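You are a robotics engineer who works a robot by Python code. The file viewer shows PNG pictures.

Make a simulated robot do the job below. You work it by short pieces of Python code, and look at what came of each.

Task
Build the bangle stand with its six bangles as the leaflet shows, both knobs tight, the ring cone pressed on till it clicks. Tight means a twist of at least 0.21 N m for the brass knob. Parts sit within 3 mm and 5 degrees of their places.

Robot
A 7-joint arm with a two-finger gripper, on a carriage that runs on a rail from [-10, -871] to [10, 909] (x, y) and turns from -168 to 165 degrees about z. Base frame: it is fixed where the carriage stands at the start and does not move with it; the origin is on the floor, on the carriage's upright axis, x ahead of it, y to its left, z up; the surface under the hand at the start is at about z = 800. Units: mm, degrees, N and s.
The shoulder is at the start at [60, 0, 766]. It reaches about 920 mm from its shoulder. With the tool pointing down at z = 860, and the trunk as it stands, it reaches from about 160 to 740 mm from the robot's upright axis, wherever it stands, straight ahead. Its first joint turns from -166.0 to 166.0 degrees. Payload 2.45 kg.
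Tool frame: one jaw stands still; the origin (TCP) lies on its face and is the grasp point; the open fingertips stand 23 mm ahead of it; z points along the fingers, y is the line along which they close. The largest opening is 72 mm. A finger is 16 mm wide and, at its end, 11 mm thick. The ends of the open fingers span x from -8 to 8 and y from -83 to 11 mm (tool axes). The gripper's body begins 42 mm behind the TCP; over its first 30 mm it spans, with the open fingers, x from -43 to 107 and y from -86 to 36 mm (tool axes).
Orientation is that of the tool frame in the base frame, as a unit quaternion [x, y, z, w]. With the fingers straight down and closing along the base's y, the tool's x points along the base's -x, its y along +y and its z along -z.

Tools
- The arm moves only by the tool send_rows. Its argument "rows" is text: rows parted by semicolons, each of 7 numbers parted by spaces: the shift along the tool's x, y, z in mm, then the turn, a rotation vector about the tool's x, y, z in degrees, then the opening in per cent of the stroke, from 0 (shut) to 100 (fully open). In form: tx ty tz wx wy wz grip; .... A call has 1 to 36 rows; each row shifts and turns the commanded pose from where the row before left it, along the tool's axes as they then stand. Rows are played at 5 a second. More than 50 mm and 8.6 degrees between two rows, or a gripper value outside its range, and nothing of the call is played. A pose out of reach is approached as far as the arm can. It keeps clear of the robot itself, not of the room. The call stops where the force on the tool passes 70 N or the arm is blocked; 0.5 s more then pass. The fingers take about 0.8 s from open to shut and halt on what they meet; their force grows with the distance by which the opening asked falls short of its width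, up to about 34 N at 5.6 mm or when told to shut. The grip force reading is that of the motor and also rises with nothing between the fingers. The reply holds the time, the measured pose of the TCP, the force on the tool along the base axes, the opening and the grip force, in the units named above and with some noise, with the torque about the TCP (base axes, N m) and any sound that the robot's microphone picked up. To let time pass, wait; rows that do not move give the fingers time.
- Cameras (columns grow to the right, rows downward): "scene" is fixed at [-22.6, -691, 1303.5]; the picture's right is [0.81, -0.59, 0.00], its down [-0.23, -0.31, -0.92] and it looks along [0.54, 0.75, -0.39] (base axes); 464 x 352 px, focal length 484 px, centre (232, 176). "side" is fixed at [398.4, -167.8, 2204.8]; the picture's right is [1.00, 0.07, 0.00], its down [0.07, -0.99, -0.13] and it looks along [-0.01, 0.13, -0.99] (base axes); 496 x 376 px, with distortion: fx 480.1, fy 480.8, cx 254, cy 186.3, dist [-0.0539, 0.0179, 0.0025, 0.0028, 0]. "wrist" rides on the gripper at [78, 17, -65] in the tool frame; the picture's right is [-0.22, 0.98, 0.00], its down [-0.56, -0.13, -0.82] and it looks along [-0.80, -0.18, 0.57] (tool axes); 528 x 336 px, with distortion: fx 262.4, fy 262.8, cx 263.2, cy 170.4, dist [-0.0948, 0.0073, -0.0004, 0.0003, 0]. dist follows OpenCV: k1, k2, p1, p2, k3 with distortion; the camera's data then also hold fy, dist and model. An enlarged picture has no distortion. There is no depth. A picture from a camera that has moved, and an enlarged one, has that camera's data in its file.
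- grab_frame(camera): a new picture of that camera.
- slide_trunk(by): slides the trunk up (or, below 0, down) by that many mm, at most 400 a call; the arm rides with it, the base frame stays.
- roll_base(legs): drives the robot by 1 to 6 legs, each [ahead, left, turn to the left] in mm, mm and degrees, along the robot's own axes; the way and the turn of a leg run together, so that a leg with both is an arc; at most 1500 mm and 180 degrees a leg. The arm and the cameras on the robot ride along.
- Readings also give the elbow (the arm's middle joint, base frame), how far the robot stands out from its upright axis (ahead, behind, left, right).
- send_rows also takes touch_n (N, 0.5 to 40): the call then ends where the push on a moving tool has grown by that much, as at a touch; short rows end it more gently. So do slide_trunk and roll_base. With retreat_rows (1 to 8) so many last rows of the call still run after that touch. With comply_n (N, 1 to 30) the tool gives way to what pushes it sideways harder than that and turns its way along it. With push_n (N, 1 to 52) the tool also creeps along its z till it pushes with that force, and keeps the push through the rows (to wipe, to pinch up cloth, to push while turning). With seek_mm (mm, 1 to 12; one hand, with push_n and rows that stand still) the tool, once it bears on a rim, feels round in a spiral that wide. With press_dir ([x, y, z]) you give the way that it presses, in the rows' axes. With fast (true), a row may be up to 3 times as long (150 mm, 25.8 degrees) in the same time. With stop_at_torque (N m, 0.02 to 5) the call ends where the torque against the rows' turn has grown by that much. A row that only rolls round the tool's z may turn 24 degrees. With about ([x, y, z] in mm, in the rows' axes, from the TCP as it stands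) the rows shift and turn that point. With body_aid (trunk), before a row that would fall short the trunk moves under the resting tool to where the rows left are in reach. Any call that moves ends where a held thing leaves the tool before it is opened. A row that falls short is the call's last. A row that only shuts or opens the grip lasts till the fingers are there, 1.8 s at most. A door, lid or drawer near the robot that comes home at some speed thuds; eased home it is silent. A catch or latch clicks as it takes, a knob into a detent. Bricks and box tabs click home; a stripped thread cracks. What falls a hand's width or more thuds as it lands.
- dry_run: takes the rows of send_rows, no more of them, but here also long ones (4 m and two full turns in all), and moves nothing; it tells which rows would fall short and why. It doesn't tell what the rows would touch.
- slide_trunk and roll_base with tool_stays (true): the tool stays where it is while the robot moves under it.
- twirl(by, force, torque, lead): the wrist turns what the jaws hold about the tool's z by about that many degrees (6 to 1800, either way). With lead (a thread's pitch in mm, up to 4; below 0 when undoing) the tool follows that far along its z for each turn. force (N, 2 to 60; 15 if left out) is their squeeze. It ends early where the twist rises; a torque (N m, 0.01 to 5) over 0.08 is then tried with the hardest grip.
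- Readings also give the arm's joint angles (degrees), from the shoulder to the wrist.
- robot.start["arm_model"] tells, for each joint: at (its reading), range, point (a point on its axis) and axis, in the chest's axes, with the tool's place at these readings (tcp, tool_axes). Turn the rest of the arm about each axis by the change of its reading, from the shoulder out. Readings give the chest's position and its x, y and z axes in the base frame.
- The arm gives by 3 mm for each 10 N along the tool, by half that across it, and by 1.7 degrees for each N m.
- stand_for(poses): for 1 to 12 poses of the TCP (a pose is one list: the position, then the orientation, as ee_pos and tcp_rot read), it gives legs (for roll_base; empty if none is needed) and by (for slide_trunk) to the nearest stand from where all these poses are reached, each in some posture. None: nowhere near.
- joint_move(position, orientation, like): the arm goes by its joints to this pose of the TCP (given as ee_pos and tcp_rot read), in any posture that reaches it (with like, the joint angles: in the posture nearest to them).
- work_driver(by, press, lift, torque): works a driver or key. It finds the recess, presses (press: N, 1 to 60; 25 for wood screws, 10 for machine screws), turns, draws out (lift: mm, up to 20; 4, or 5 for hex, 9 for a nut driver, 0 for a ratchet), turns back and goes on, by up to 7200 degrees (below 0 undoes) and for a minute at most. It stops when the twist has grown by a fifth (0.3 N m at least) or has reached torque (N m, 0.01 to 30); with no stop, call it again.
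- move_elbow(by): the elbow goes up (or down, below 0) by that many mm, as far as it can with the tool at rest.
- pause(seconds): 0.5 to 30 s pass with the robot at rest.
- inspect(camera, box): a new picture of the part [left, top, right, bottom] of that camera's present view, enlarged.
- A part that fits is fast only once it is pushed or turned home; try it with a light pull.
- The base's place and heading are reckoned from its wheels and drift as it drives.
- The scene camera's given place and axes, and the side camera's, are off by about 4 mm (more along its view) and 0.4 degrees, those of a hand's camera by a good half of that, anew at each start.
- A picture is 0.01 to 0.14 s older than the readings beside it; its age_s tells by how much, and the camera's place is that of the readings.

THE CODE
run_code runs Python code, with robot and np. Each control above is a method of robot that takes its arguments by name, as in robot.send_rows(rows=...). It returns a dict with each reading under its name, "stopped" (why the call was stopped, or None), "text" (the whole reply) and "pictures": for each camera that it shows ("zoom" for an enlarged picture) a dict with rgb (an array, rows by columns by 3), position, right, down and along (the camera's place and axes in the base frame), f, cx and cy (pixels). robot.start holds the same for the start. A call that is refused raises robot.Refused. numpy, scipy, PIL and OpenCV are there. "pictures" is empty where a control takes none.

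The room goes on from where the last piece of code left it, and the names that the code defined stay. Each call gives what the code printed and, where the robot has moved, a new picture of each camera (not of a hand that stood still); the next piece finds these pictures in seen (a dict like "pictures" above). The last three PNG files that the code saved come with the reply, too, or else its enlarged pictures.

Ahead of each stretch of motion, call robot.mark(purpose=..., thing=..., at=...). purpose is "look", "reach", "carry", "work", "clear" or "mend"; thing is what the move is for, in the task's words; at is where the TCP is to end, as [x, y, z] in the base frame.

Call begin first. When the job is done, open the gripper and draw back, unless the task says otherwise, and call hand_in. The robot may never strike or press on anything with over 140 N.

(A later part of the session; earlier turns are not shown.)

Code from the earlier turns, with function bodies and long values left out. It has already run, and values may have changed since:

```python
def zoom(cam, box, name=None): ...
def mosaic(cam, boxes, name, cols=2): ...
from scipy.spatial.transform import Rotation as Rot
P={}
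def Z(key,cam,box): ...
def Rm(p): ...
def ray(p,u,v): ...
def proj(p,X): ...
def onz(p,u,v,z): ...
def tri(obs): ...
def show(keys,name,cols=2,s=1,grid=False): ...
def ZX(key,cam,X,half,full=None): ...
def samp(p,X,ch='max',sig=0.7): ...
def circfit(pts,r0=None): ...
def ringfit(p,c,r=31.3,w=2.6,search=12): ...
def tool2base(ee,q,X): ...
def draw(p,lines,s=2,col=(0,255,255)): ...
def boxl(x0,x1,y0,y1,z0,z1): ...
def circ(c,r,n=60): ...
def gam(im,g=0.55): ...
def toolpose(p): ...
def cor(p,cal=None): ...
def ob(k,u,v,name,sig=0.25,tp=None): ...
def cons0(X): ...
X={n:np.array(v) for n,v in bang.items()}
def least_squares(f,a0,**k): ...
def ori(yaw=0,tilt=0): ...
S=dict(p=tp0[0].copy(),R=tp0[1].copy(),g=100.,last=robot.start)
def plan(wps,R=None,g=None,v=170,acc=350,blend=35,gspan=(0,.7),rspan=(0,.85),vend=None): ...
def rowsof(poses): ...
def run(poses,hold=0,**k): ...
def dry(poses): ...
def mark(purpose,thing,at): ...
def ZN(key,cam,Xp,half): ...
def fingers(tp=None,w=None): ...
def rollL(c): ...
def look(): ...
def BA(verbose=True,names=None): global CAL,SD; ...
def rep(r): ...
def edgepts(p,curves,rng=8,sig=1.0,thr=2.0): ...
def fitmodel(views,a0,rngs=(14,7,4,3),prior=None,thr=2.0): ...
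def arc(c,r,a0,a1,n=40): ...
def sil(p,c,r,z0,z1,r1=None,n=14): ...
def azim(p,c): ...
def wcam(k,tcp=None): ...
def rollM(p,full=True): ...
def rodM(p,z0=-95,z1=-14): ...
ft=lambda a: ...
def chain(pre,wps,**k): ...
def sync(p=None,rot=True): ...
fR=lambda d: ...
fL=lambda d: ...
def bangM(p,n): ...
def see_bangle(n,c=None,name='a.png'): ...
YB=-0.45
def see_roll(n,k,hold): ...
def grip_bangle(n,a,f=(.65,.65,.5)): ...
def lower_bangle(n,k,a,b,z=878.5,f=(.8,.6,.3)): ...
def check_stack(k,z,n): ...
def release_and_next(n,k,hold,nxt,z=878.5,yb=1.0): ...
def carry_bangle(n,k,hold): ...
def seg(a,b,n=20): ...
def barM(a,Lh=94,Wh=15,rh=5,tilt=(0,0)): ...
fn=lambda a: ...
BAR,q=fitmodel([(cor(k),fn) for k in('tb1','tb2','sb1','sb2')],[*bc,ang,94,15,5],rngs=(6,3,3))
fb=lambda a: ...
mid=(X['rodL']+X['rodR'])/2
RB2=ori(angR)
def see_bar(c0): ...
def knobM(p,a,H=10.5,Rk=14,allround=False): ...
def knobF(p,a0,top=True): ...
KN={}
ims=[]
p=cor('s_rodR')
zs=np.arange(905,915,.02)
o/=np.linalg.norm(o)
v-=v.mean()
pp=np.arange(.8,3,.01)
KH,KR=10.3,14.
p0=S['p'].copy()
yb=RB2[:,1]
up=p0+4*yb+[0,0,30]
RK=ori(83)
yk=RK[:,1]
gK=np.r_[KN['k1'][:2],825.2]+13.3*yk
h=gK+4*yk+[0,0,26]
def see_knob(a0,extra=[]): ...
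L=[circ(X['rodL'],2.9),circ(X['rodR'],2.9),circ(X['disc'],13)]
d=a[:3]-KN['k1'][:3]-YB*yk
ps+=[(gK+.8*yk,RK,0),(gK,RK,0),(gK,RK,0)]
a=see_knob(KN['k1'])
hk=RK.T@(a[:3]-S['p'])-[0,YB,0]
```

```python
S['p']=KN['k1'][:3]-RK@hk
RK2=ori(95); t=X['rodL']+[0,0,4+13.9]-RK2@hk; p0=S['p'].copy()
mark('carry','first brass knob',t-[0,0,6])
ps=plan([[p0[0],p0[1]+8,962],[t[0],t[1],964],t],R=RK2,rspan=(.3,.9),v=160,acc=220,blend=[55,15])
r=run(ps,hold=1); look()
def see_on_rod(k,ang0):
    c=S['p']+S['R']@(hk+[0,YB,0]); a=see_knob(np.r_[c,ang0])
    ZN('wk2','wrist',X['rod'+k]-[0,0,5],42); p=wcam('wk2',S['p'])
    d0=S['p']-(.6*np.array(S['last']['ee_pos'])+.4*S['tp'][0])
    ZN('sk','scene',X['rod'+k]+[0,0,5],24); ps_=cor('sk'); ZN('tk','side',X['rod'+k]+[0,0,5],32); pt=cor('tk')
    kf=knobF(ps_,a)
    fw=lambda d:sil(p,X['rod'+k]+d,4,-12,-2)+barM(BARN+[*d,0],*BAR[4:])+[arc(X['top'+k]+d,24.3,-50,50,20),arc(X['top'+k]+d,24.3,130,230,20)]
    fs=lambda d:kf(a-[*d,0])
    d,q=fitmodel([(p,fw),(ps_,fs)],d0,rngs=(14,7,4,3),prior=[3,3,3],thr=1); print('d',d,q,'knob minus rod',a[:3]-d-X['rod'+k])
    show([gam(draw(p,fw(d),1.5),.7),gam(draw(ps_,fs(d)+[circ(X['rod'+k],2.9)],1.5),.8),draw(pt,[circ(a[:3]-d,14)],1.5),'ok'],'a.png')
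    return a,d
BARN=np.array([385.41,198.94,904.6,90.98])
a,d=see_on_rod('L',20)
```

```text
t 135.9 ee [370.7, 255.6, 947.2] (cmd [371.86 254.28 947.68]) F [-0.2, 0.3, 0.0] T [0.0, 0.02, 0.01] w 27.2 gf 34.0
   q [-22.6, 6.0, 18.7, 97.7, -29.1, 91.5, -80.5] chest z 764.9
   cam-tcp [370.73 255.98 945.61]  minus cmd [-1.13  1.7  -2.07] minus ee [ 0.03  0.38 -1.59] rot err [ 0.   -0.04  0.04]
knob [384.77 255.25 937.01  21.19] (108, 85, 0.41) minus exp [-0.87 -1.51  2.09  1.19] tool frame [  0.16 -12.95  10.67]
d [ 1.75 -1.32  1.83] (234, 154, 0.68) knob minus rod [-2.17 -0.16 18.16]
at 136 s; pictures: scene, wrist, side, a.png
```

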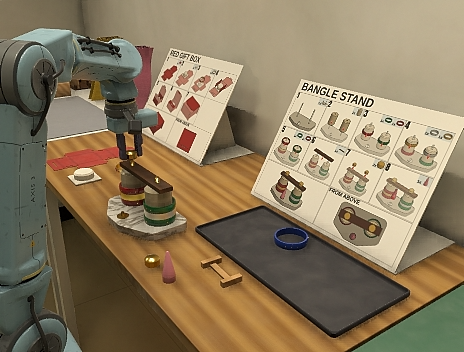

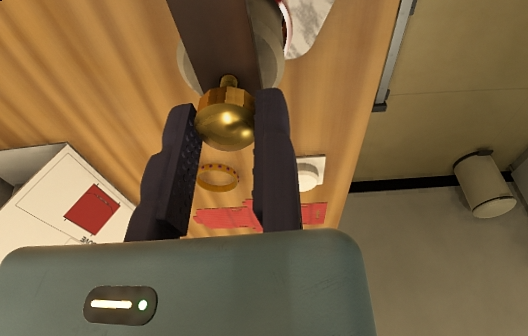

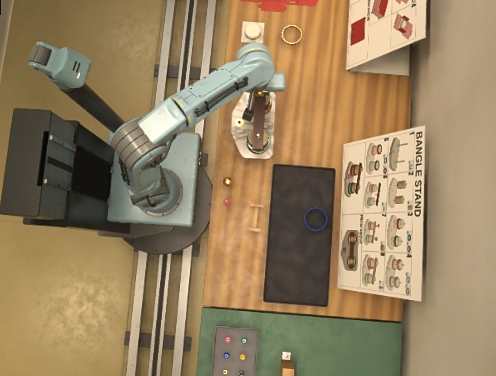

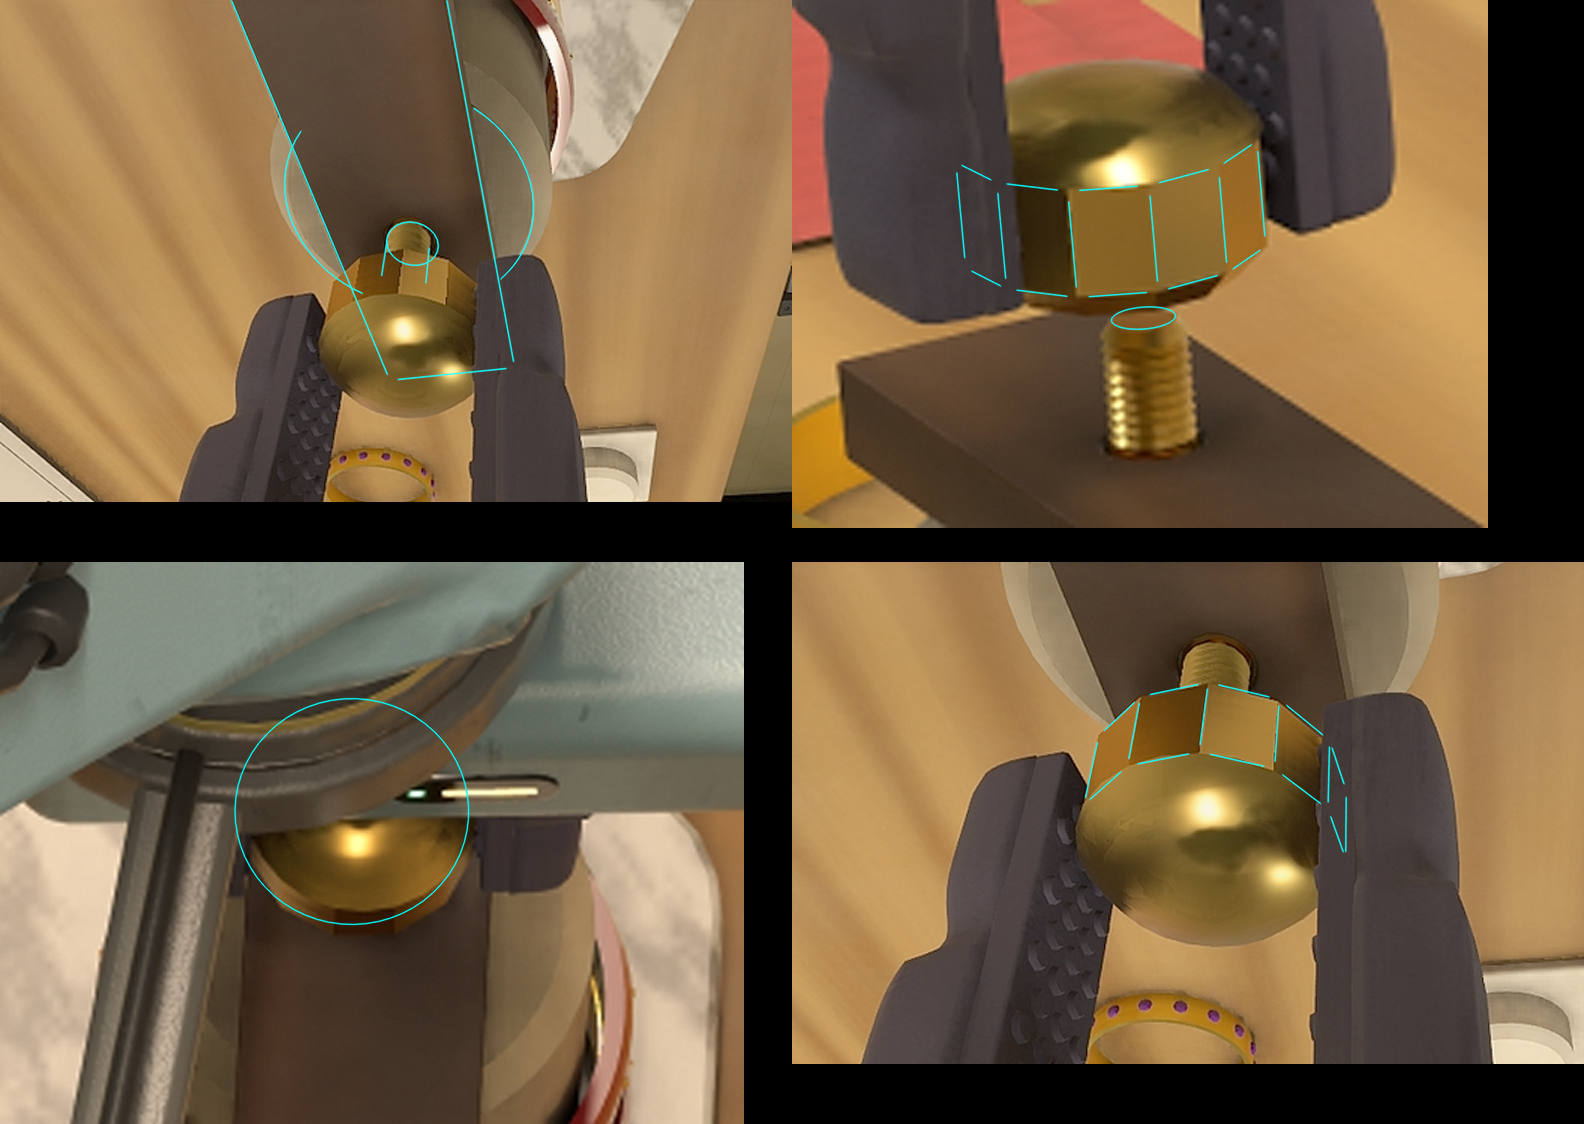

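```python
def knob_fixed(c,an,arcs=(215,330),new=True,starts=([0,0,0],[1.5,1.5,0],[-1.5,-1.5,0],[0,0,1.5],[0,0,-1.5])):
    if new: ZN('sk','scene',np.array(c)-[0,0,12],24); ZN('tk','side',c,32)
    ps_,pt=cor('sk'),cor('tk'); a0=np.r_[c,an]; kf=knobF(ps_,a0); ft=lambda a:[arc(a[:3],13.85,*arcs,40)]; best=None
    for d in starts:
        a,q=fitmodel([(ps_,kf),(pt,ft)],a0+[*d,0],rngs=(8,4,3),prior=[3,3,3,5],thr=1)
        if best is None or q[1]>best[1][1]: best=(a,q)
    a,q=best; print('knob (fixed cams)',a,q)
    show([gam(draw(ps_,kf(a),1.6),.8),gam(draw(pt,ft(a),1.6),.8)],'a.png'); return a
kk=knob_fixed(X['rodL']+[-1.6,1.5,17.5],20,new=False); print(kk[:3]-X['rodL'])
```

```text
knob (fixed cams) [384.21 258.33 934.49  19.1 ] (140, 131, 0.24)
[-0.98  1.6  17.48]
at 136 s; pictures: a.png
```

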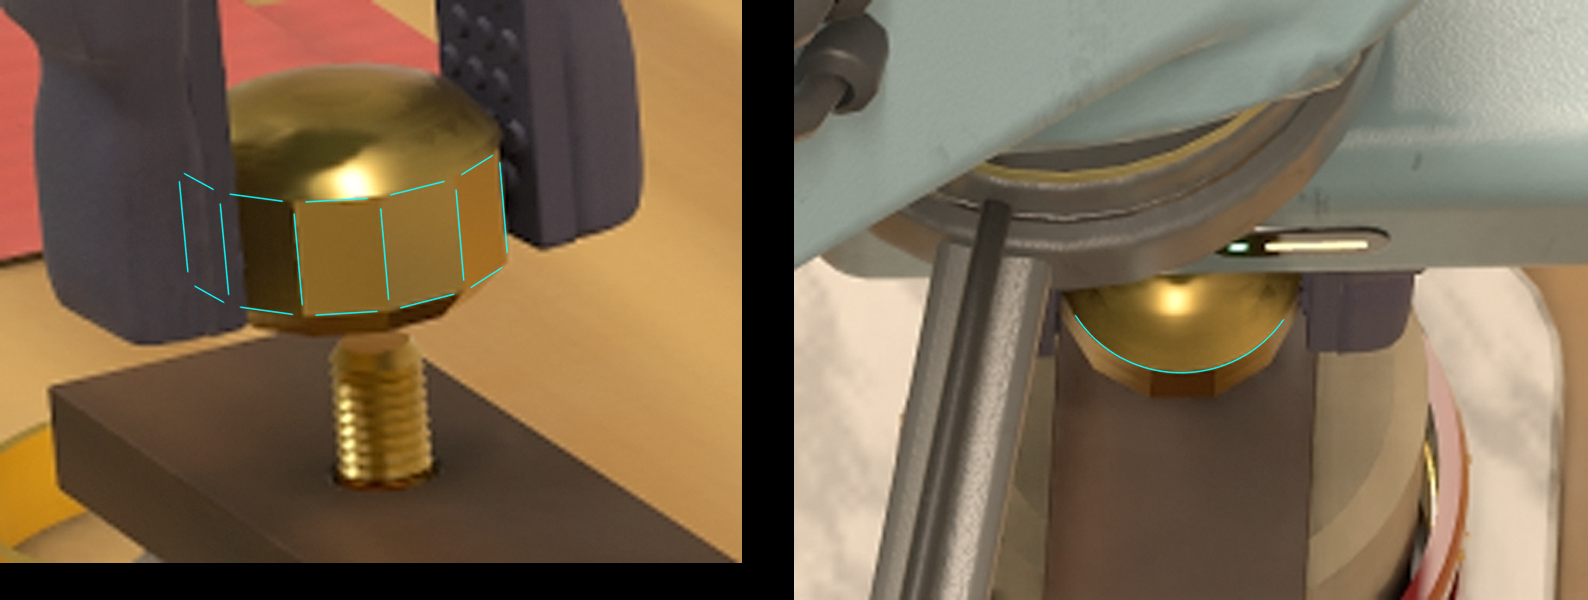

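```python
hk=np.array([-1.0,-13.6,12.6])
S['p']=kk[:3]-RK2@hk; off=(kk[:3]-X['rodL'])*[1,1,0]
t=S['p']-off*.8
ps=plan([t-[0,0,1],t-[0,0,15]],v=7,acc=30,blend=.6); z0=S['p'][2]
r=run(ps,touch_n=4); look()
ez=.6*r['ee_pos'][2]+.4*S['tp'][0][2]
kk=knob_fixed(np.r_[X['rodL'][:2],ez-12.3],kk[3]); print(kk[:3]-X['rodL'])
```

```text
t 138.8 ee [373.0, 253.2, 934.8] (cmd [371.54 254.86 932.09]) F [0.0, 0.7, -3.1] T [0.01, 0.06, 0.0] w 27.2 gf 34.2
   q [-22.4, 6.2, 18.6, 99.4, -28.1, 89.0, -79.8] chest z 764.8
   STOP: stopped in row 12: the force on the tool changed by as much as was asked; the commanded pose now lies on the row's line, as far along as the tool got  {'stopped in row 12': "the force on the tool changed by as much as was asked; the commanded pose now lies on the row's line, as far along as the tool got"}
   cam-tcp [372.16 255.06 935.65]  minus cmd [0.62 0.2  3.55] minus ee [-0.84  1.86  0.85] rot err [0.06 0.14 0.16]
knob (fixed cams) [385.3  256.48 922.94  19.06] (139, 124, 0.25)
[ 0.1  -0.25  5.92]
at 139 s; pictures: scene, wrist, side, a.png
```

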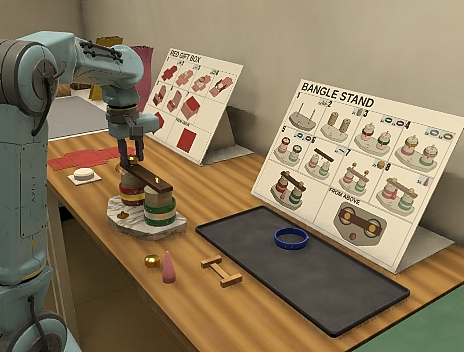

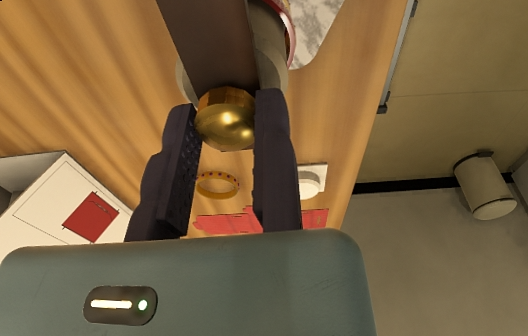

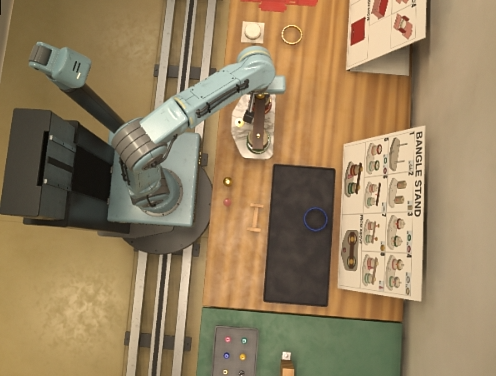

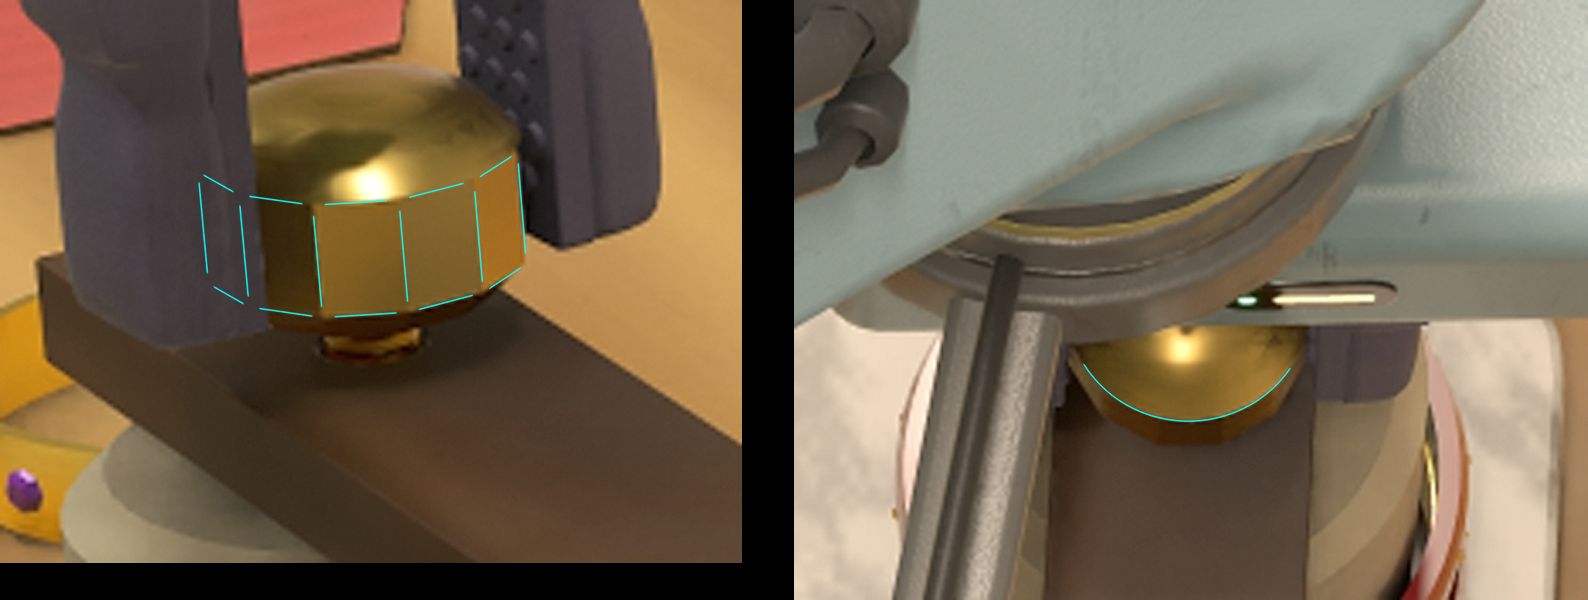

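```python
def stroke(deg,hk,**k):
    n=int(np.ceil(abs(deg)/22))+1; w=np.ones(n); w[0]=w[-1]=.5; w=w/w.sum()*deg
    rows='; '.join('0 0 0 0 0 %.3f %g'%(a,S['g']) for a in w)
    r=robot.send_rows(rows=rows,about=[float(hk[0]),float(hk[1]),0],**k)
    c=S['p']+S['R']@hk; S['R']=S['R']@Rot.from_euler('z',deg,degrees=True).as_matrix(); S['p']=c-S['R']@hk
    return rep(r)
hk=np.array([-1.2,-13.55,12.6]); S['p']=kk[:3]-RK2@hk
print(S['last']["joints allow a turn about the tool's z of"])
mark('work','first brass knob',kk[:3]-ori(95-180)@hk)
r=stroke(180,hk,push_n=3,stop_at_torque=.2); print(r['text']); look()
k2_=knob_fixed(kk[:3]-[0,0,.6],kk[3]); print(k2_-kk)
```

```text
[250.0, -90.0]
Traceback (most recent call last):
  File "code55", line 11, in <module>
    r=stroke(180,hk,push_n=3,stop_at_torque=.2); print(r['text']); look()
  File "code55", line 5, in stroke
    r=robot.send_rows(rows=rows,about=[float(hk[0]),float(hk[1]),0],**k)
Refused: row 1 steps farther than a row can; nothing moved
at 139 s; pictures: scene, wrist, side
```

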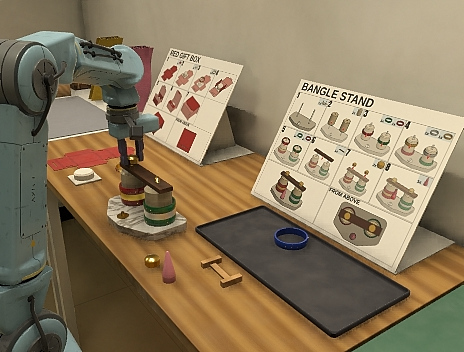

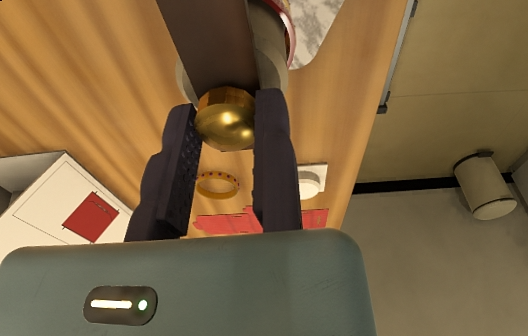

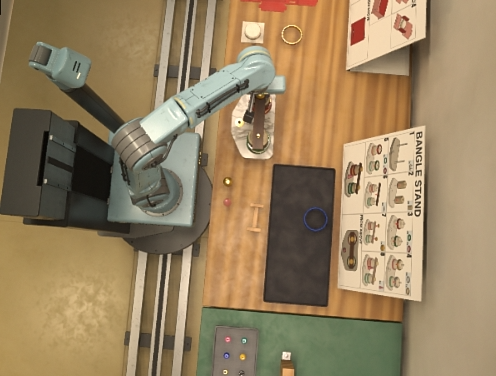

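```python
def stroke(deg,hk,**k):
    n=int(np.ceil(abs(deg)/8.5))+1; w=np.ones(n); w[0]=w[-1]=.5; w=w/w.sum()*deg
    rows='; '.join('0 0 0 0 0 %.3f %g'%(a,S['g']) for a in w)
    r=robot.send_rows(rows=rows,about=[float(hk[0]),float(hk[1]),0],**k)
    c=S['p']+S['R']@hk; S['R']=S['R']@Rot.from_euler('z',deg,degrees=True).as_matrix(); S['p']=c-S['R']@hk
    return rep(r)
mark('work','first brass knob',kk[:3]-ori(95-120)@hk)
r=stroke(120,hk,push_n=3,stop_at_torque=.2); print(r['text']); look()
k2_=knob_fixed(kk[:3]-[0,0,.4],kk[3]); print(k2_-kk)
```

```text
t 142.4 ee [390.2, 268.8, 936.0] (cmd [389.94 269.26 935.54]) F [1.3, 1.4, 2.2] T [-0.03, 0.01, 0.07] w 26.8 gf 34.0
   q [-31.2, 9.2, 9.4, 95.5, -28.2, 89.7, 39.5] chest z 764.9
t: 142.4
ee_pos: [390.2, 268.8, 936.0]
tcp_rot: [0.217, 0.976, 0.0, 0.003]
contact_force: [1.3, 1.4, 2.2]
torque: [-0.03, 0.01, 0.07]
gripper_width: 26.8
gripper_force: 34.0
joint angles: [-31.2, 9.2, 9.4, 95.5, -28.2, 89.7, 39.5]
elbow: [145.1, 60.2, 1163.0]
joints allow a turn about the tool's z of: [130.0, -220.0]
trunk travel left (down, up): [-249.0, 341.0]
robot x, y, heading: [2.7, 2.1, 0.0]
stands out: [443.0, 228.0, 1120.0, 1083.0]
chest position: [-0.2, -0.0, 764.9]
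chest axes: [[1.0, 0.0, 0.0], [0.0, 1.0, 0.0], [0.0, 0.0, 1.0]]
   cam-tcp [389.3  269.21 934.36]  minus cmd [-0.64 -0.05 -1.18] minus ee [-0.9   0.41 -1.64] rot err [-0.03 -0.22 -0.02]
knob (fixed cams) [385.09 256.48 922.46  20.3 ] (91, 85, 0.31)
[-0.21 -0.   -0.47  1.24]
at 142 s; pictures: scene, wrist, side, a.png
```

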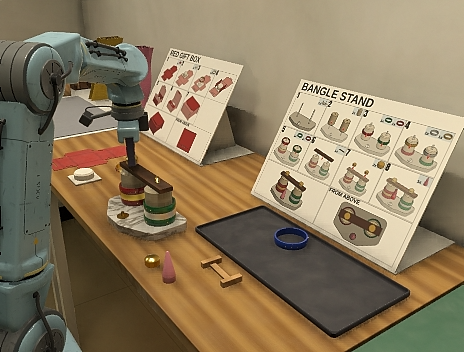

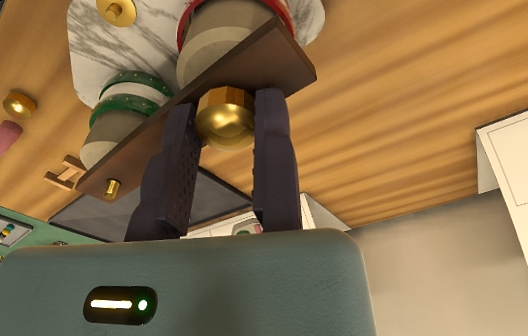

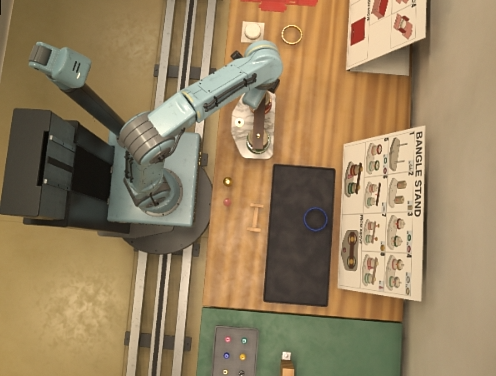

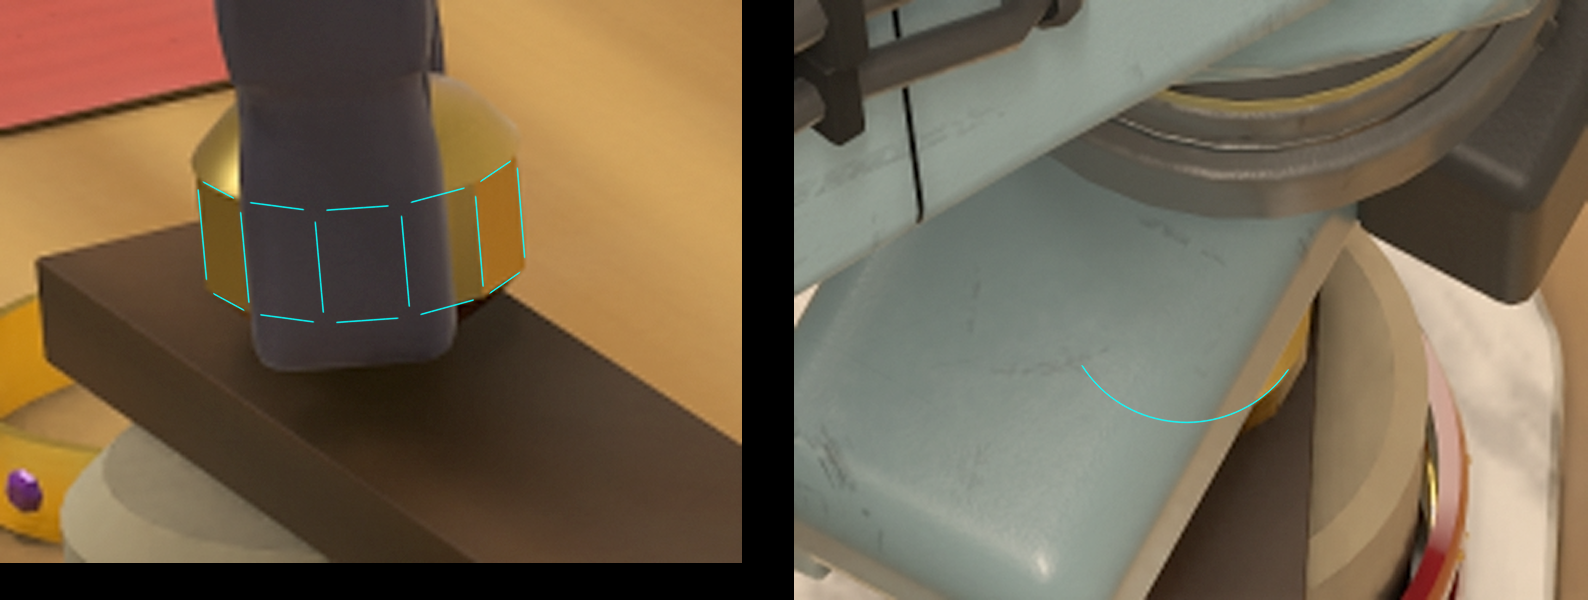

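```python
def regrip(hk,back,gv=(28-3.2)/72*100):
    c=S['p']+S['R']@hk; R=S['R']; op=36/72*100; ps=[]
    h1=np.array([0,-17.8,hk[2]-.2]); h2=np.array([0,-13.75,hk[2]-.2])
    ps+=[(c-R@(hk*.7+h1*.3),R,op),(c-R@h1,R,op)]
    n=int(np.ceil(back/16))+1; w=np.ones(n); w[0]=w[-1]=.5
    for a in np.cumsum(w/w.sum()*back):
        Q=R@Rot.from_euler('z',-a,degrees=True).as_matrix(); ps.append((c-Q@h1,Q,op))
    ps+=[(c-Q@(h1*.4+h2*.6),Q,op),(c-Q@h2,Q,gv),(c-Q@h2,Q,gv)]
    return run(ps,fast=True)
S['p']=S['p']-[0,0,1.1]   # commanded pose lies 0.7 lower under the 2 N push
mark('work','first brass knob',kk[:3]-ori(65)@hk-[0,0,1.7])
r=regrip(hk+[0,0,0],90)
r=robot.twirl(by=360,force=15,torque=.3,lead=1.25); print(r['text']); rep(r); look()
print('yaw',np.degrees(np.arctan2(-S['tp'][1][1,0],-S['tp'][1][0,0])))
k3=knob_fixed(kk[:3]-[0,0,1.7],kk[3]); print(k3-kk)
```

```text
t 144.9 ee [373.0, 261.7, 935.1] (cmd [372.84 262.29 934.24]) F [0.2, 0.5, 0.4] T [0.02, 0.0, 0.03] w 27.4 gf 16.3
   q [-24.0, 7.1, 18.0, 98.6, -28.5, 89.1, -49.0] chest z 764.9
t: 163.3
ee_pos: [383.1, 257.1, 949.6]
tcp_rot: [-0.381, 0.925, 0.003, -0.003]
contact_force: [-0.2, -0.5, -0.6]
torque: [0.01, -0.01, 0.01]
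gripper_width: 72.2
gripper_force: 0.2
joint angles: [-24.9, 7.4, 15.4, 95.3, -29.3, 92.8, -31.9]
elbow: [136.5, 47.9, 1164.2]
trunk travel left (down, up): [-249.0, 341.0]
robot x, y, heading: [2.7, 2.1, 0.0]
stands out: [454.0, 228.0, 1120.0, 1082.0]
chest position: [-0.2, -0.0, 764.8]
chest axes: [[1.0, 0.0, 0.0], [0.0, 1.0, 0.0], [0.0, 0.0, 1.0]]
stopped: the force on the tool changed by as much as was asked; the commanded pose is now the measured one
fingers rolled: 200.0
strokes: 2
t 163.3 ee [383.1, 257.1, 949.6] (cmd [372.84 262.29 934.24]) F [-0.2, -0.5, -0.6] T [0.01, -0.01, 0.01] w 72.2 gf 0.2
   q [-24.9, 7.4, 15.4, 95.3, -29.3, 92.8, -31.9] chest z 764.8
   STOP: the force on the tool changed by as much as was asked; the commanded pose is now the measured one  {'fingers rolled': 200.0, 'strokes': 2}
   cam-tcp [382.2  257.38 948.09]  minus cmd [ 9.36 -4.9  13.85] minus ee [-0.9   0.28 -1.51] rot err [  0.11   0.49 -20.2 ]
yaw 44.79993854782106
knob (fixed cams) [388.39 259.32 920.84  17.11] (57, 38, 0.58)
[ 3.09  2.84 -2.1  -1.96]
at 163 s; pictures: scene, wrist, side, a.png
```

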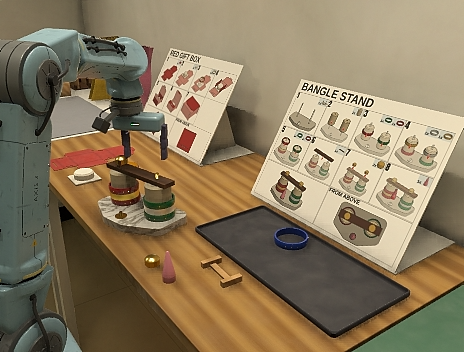

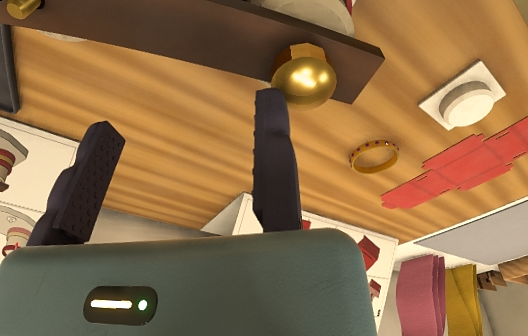

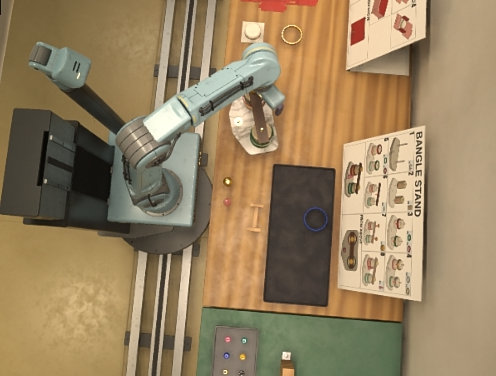

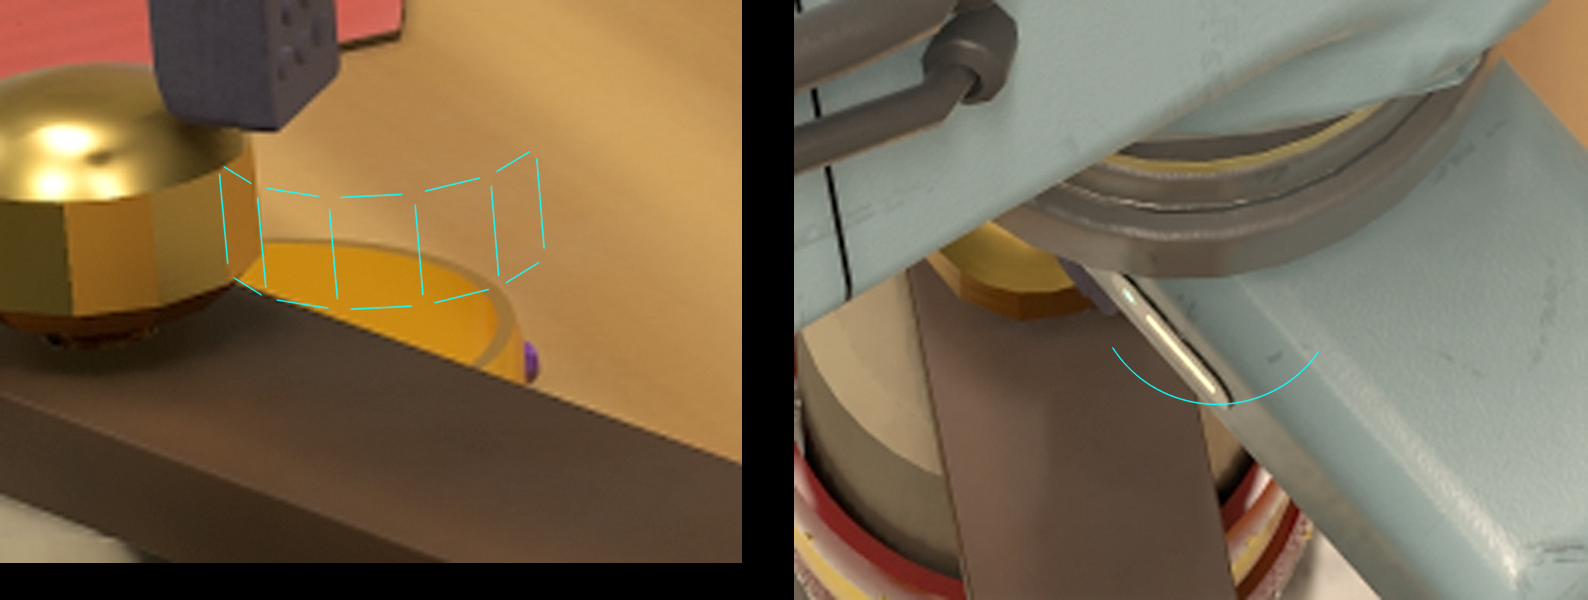

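```python
Z('m_s','scene',[90,140,200,245]);Z('m_t','side',[220,85,300,165]);Z('m_w','wrist',[200,0,420,140]);Z('m_w2','wrist',[0,0,200,127])
show(['m_s','m_t','m_w','m_w2'],'a.png',s=1.6)
Z('m_s2','scene',[100,150,150,215]);Z('m_s3','scene',[135,168,185,232]);Z('m_t2','side',[245,118,285,158]);Z('m_t3','side',[225,105,260,135])
show(['m_s2','m_s3','m_t2','m_t3'],'b.png',s=1.6)
```

```text
at 163 s; pictures: a.png, b.png
```

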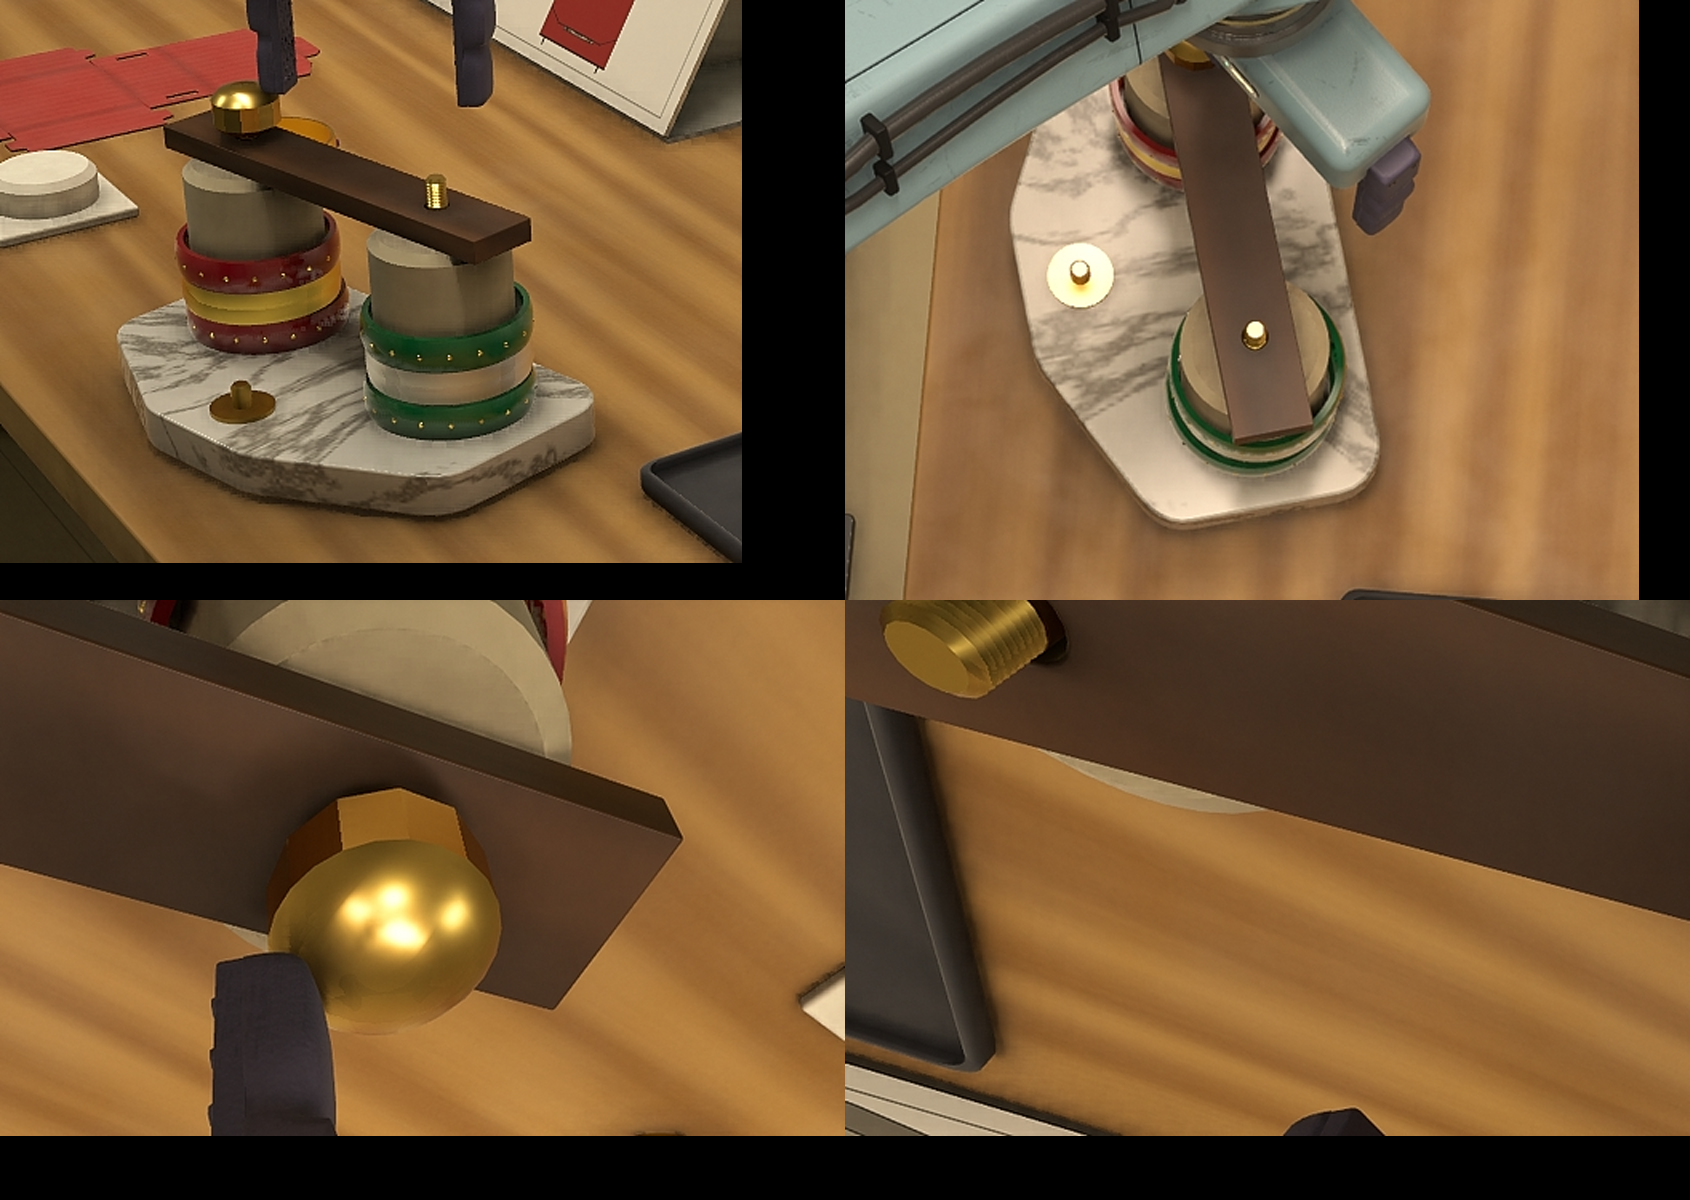

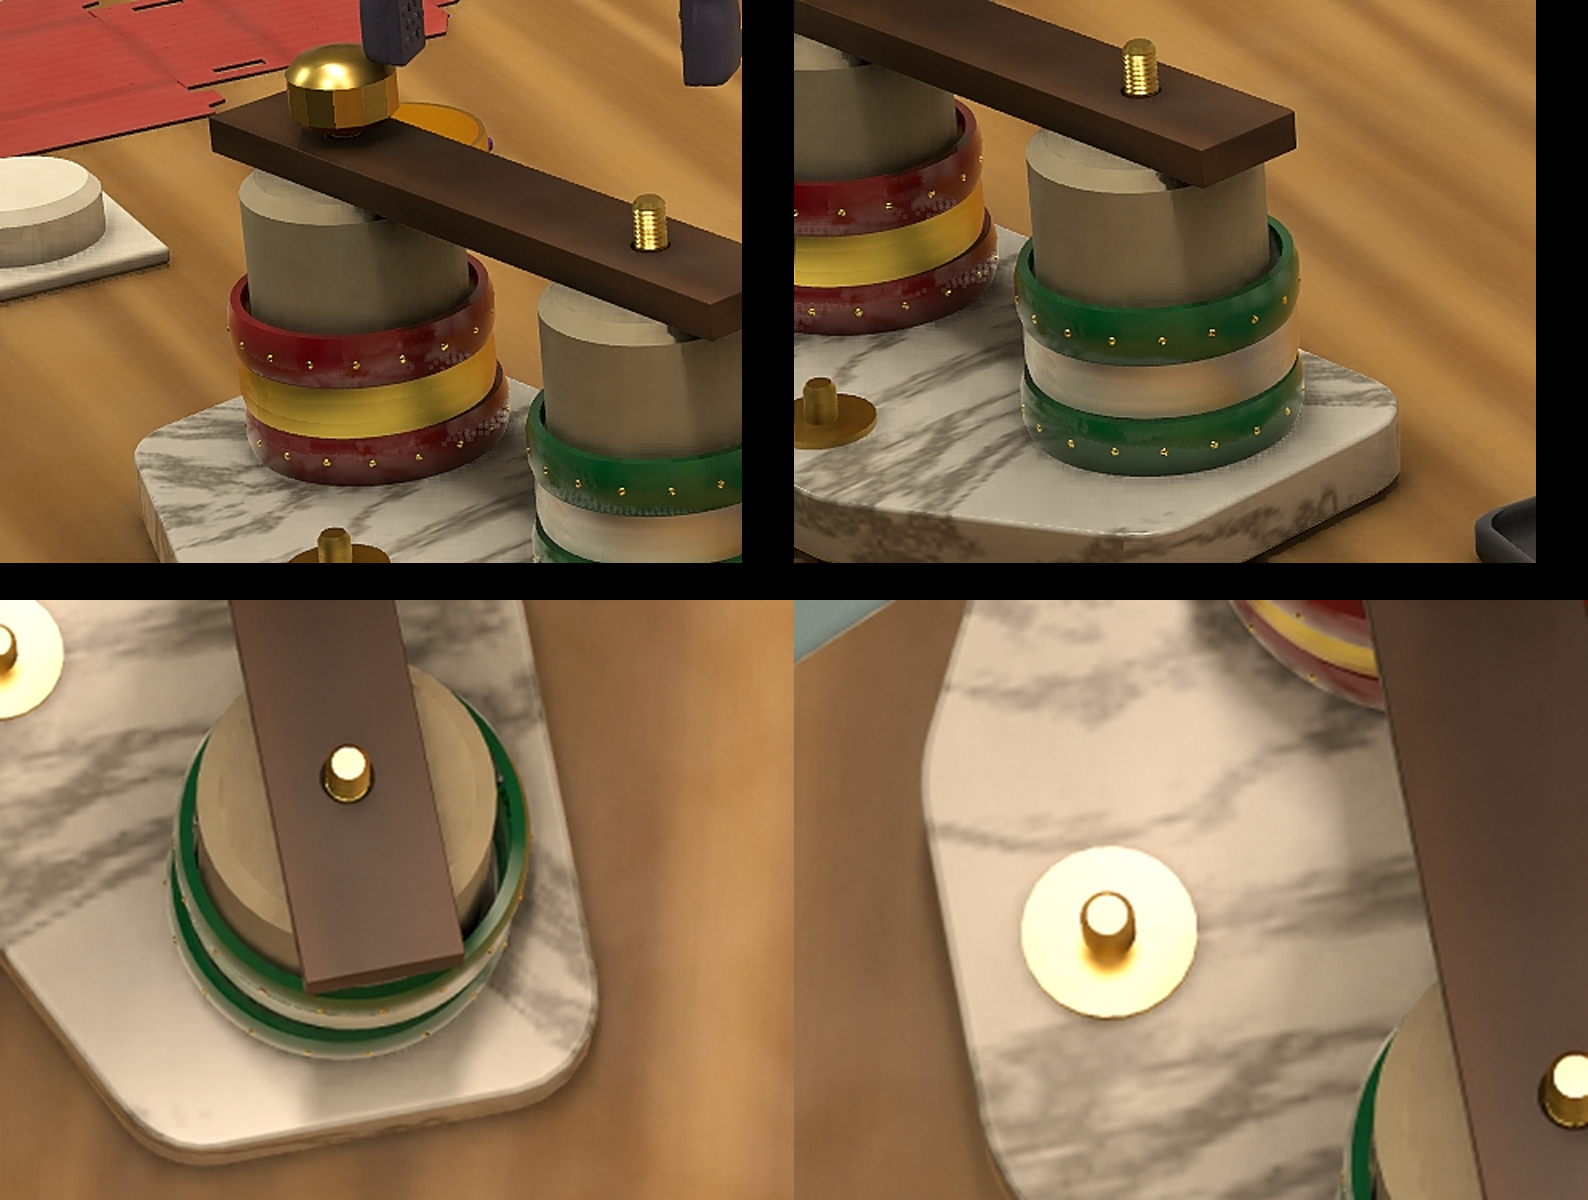

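```python
X0={k:X[k].copy() for k in('rodL','rodR','disc','peg','footL','footR')}; mid0=(X0['rodL']+X0['rodR'])/2*[1,1,0]
def basept(b,k): return Rot.from_euler('z',b[2],degrees=True).apply(X0[k]-mid0)+mid0+[b[0],b[1],0]
def fit_base(b0,rodR=True,name='a.png'):
    ZN('b_td','side',basept(b0,'disc'),30);ZN('b_sd','scene',basept(b0,'disc'),22);ZN('b_tr','side',basept(b0,'rodR'),30);ZN('b_sr','scene',basept(b0,'rodR'),22)
    V=[]
    for k in('b_td','b_sd'):
        p=cor(k); V.append((p,lambda b,p=p:[circ(basept(b,'disc'),13,50),circ(basept(b,'peg'),2.9,12)]+sil(p,basept(b,'peg'),4,-9,-3,n=8)))
    if rodR:
        for k in('b_tr','b_sr'):
            p=cor(k); V.append((p,lambda b,p=p:[circ(basept(b,'rodR'),2.9,40)]+sil(p,basept(b,'rodR'),4,-11,-3,n=20)))
    b,q=fitmodel(V,b0,rngs=(14,7,4,3),prior=[5,5,3]); print('base',b,q)
    show([draw(p,f(b),1.2) for p,f in V],name)
    for k in X0: X[k]=basept(b,k)
    print({k:X[k] for k in('rodL','rodR','peg')}); return b
pR,_=tri([(cor('m_s3'),(1140-794)/1.6,44/1.6),(cor('m_t2'),348/1.6,(762-600)/1.6)]); pD=onz(cor('m_t3'),(1108-794)/1.6,(932-600)/1.6,X0['disc'][2])
an=lambda v:np.degrees(np.arctan2(v[1],v[0])); th=an(pR-pD)-an(X0['rodR']-X0['disc'])
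b0=np.r_[(pR-basept([0,0,th],'rodR'))[:2],th]; print(b0,pR)
BP=fit_base(b0,name='b.png')
best=None
ZN('sk','scene',X['rodL']-[0,0,4],24); ZN('tk','side',X['rodL'],32)
for a_ in(0,10,20): k3=knob_fixed(X['rodL']+[0,0,4.8],a_,arcs=(215,300),new=False,starts=([0,0,0],))
```

```text
[-4.98 16.11 13.65] [395.68 158.67 916.61]
base [-4.96 15.85 13.4 ] (305, 232, 0.51)
{'rodL': array([366.82, 270.79, 917.02]), 'rodR': array([395.45, 158.34, 917.02]), 'peg': array([325.03, 200.17, 831.39])}
knob (fixed cams) [366.54 270.74 921.64  -2.67] (156, 148, 0.29)
knob (fixed cams) [366.76 270.71 921.61  21.94] (139, 118, 0.28)
knob (fixed cams) [366.54 270.73 921.64  27.25] (156, 149, 0.29)
at 163 s; pictures: b.png, a.png
```

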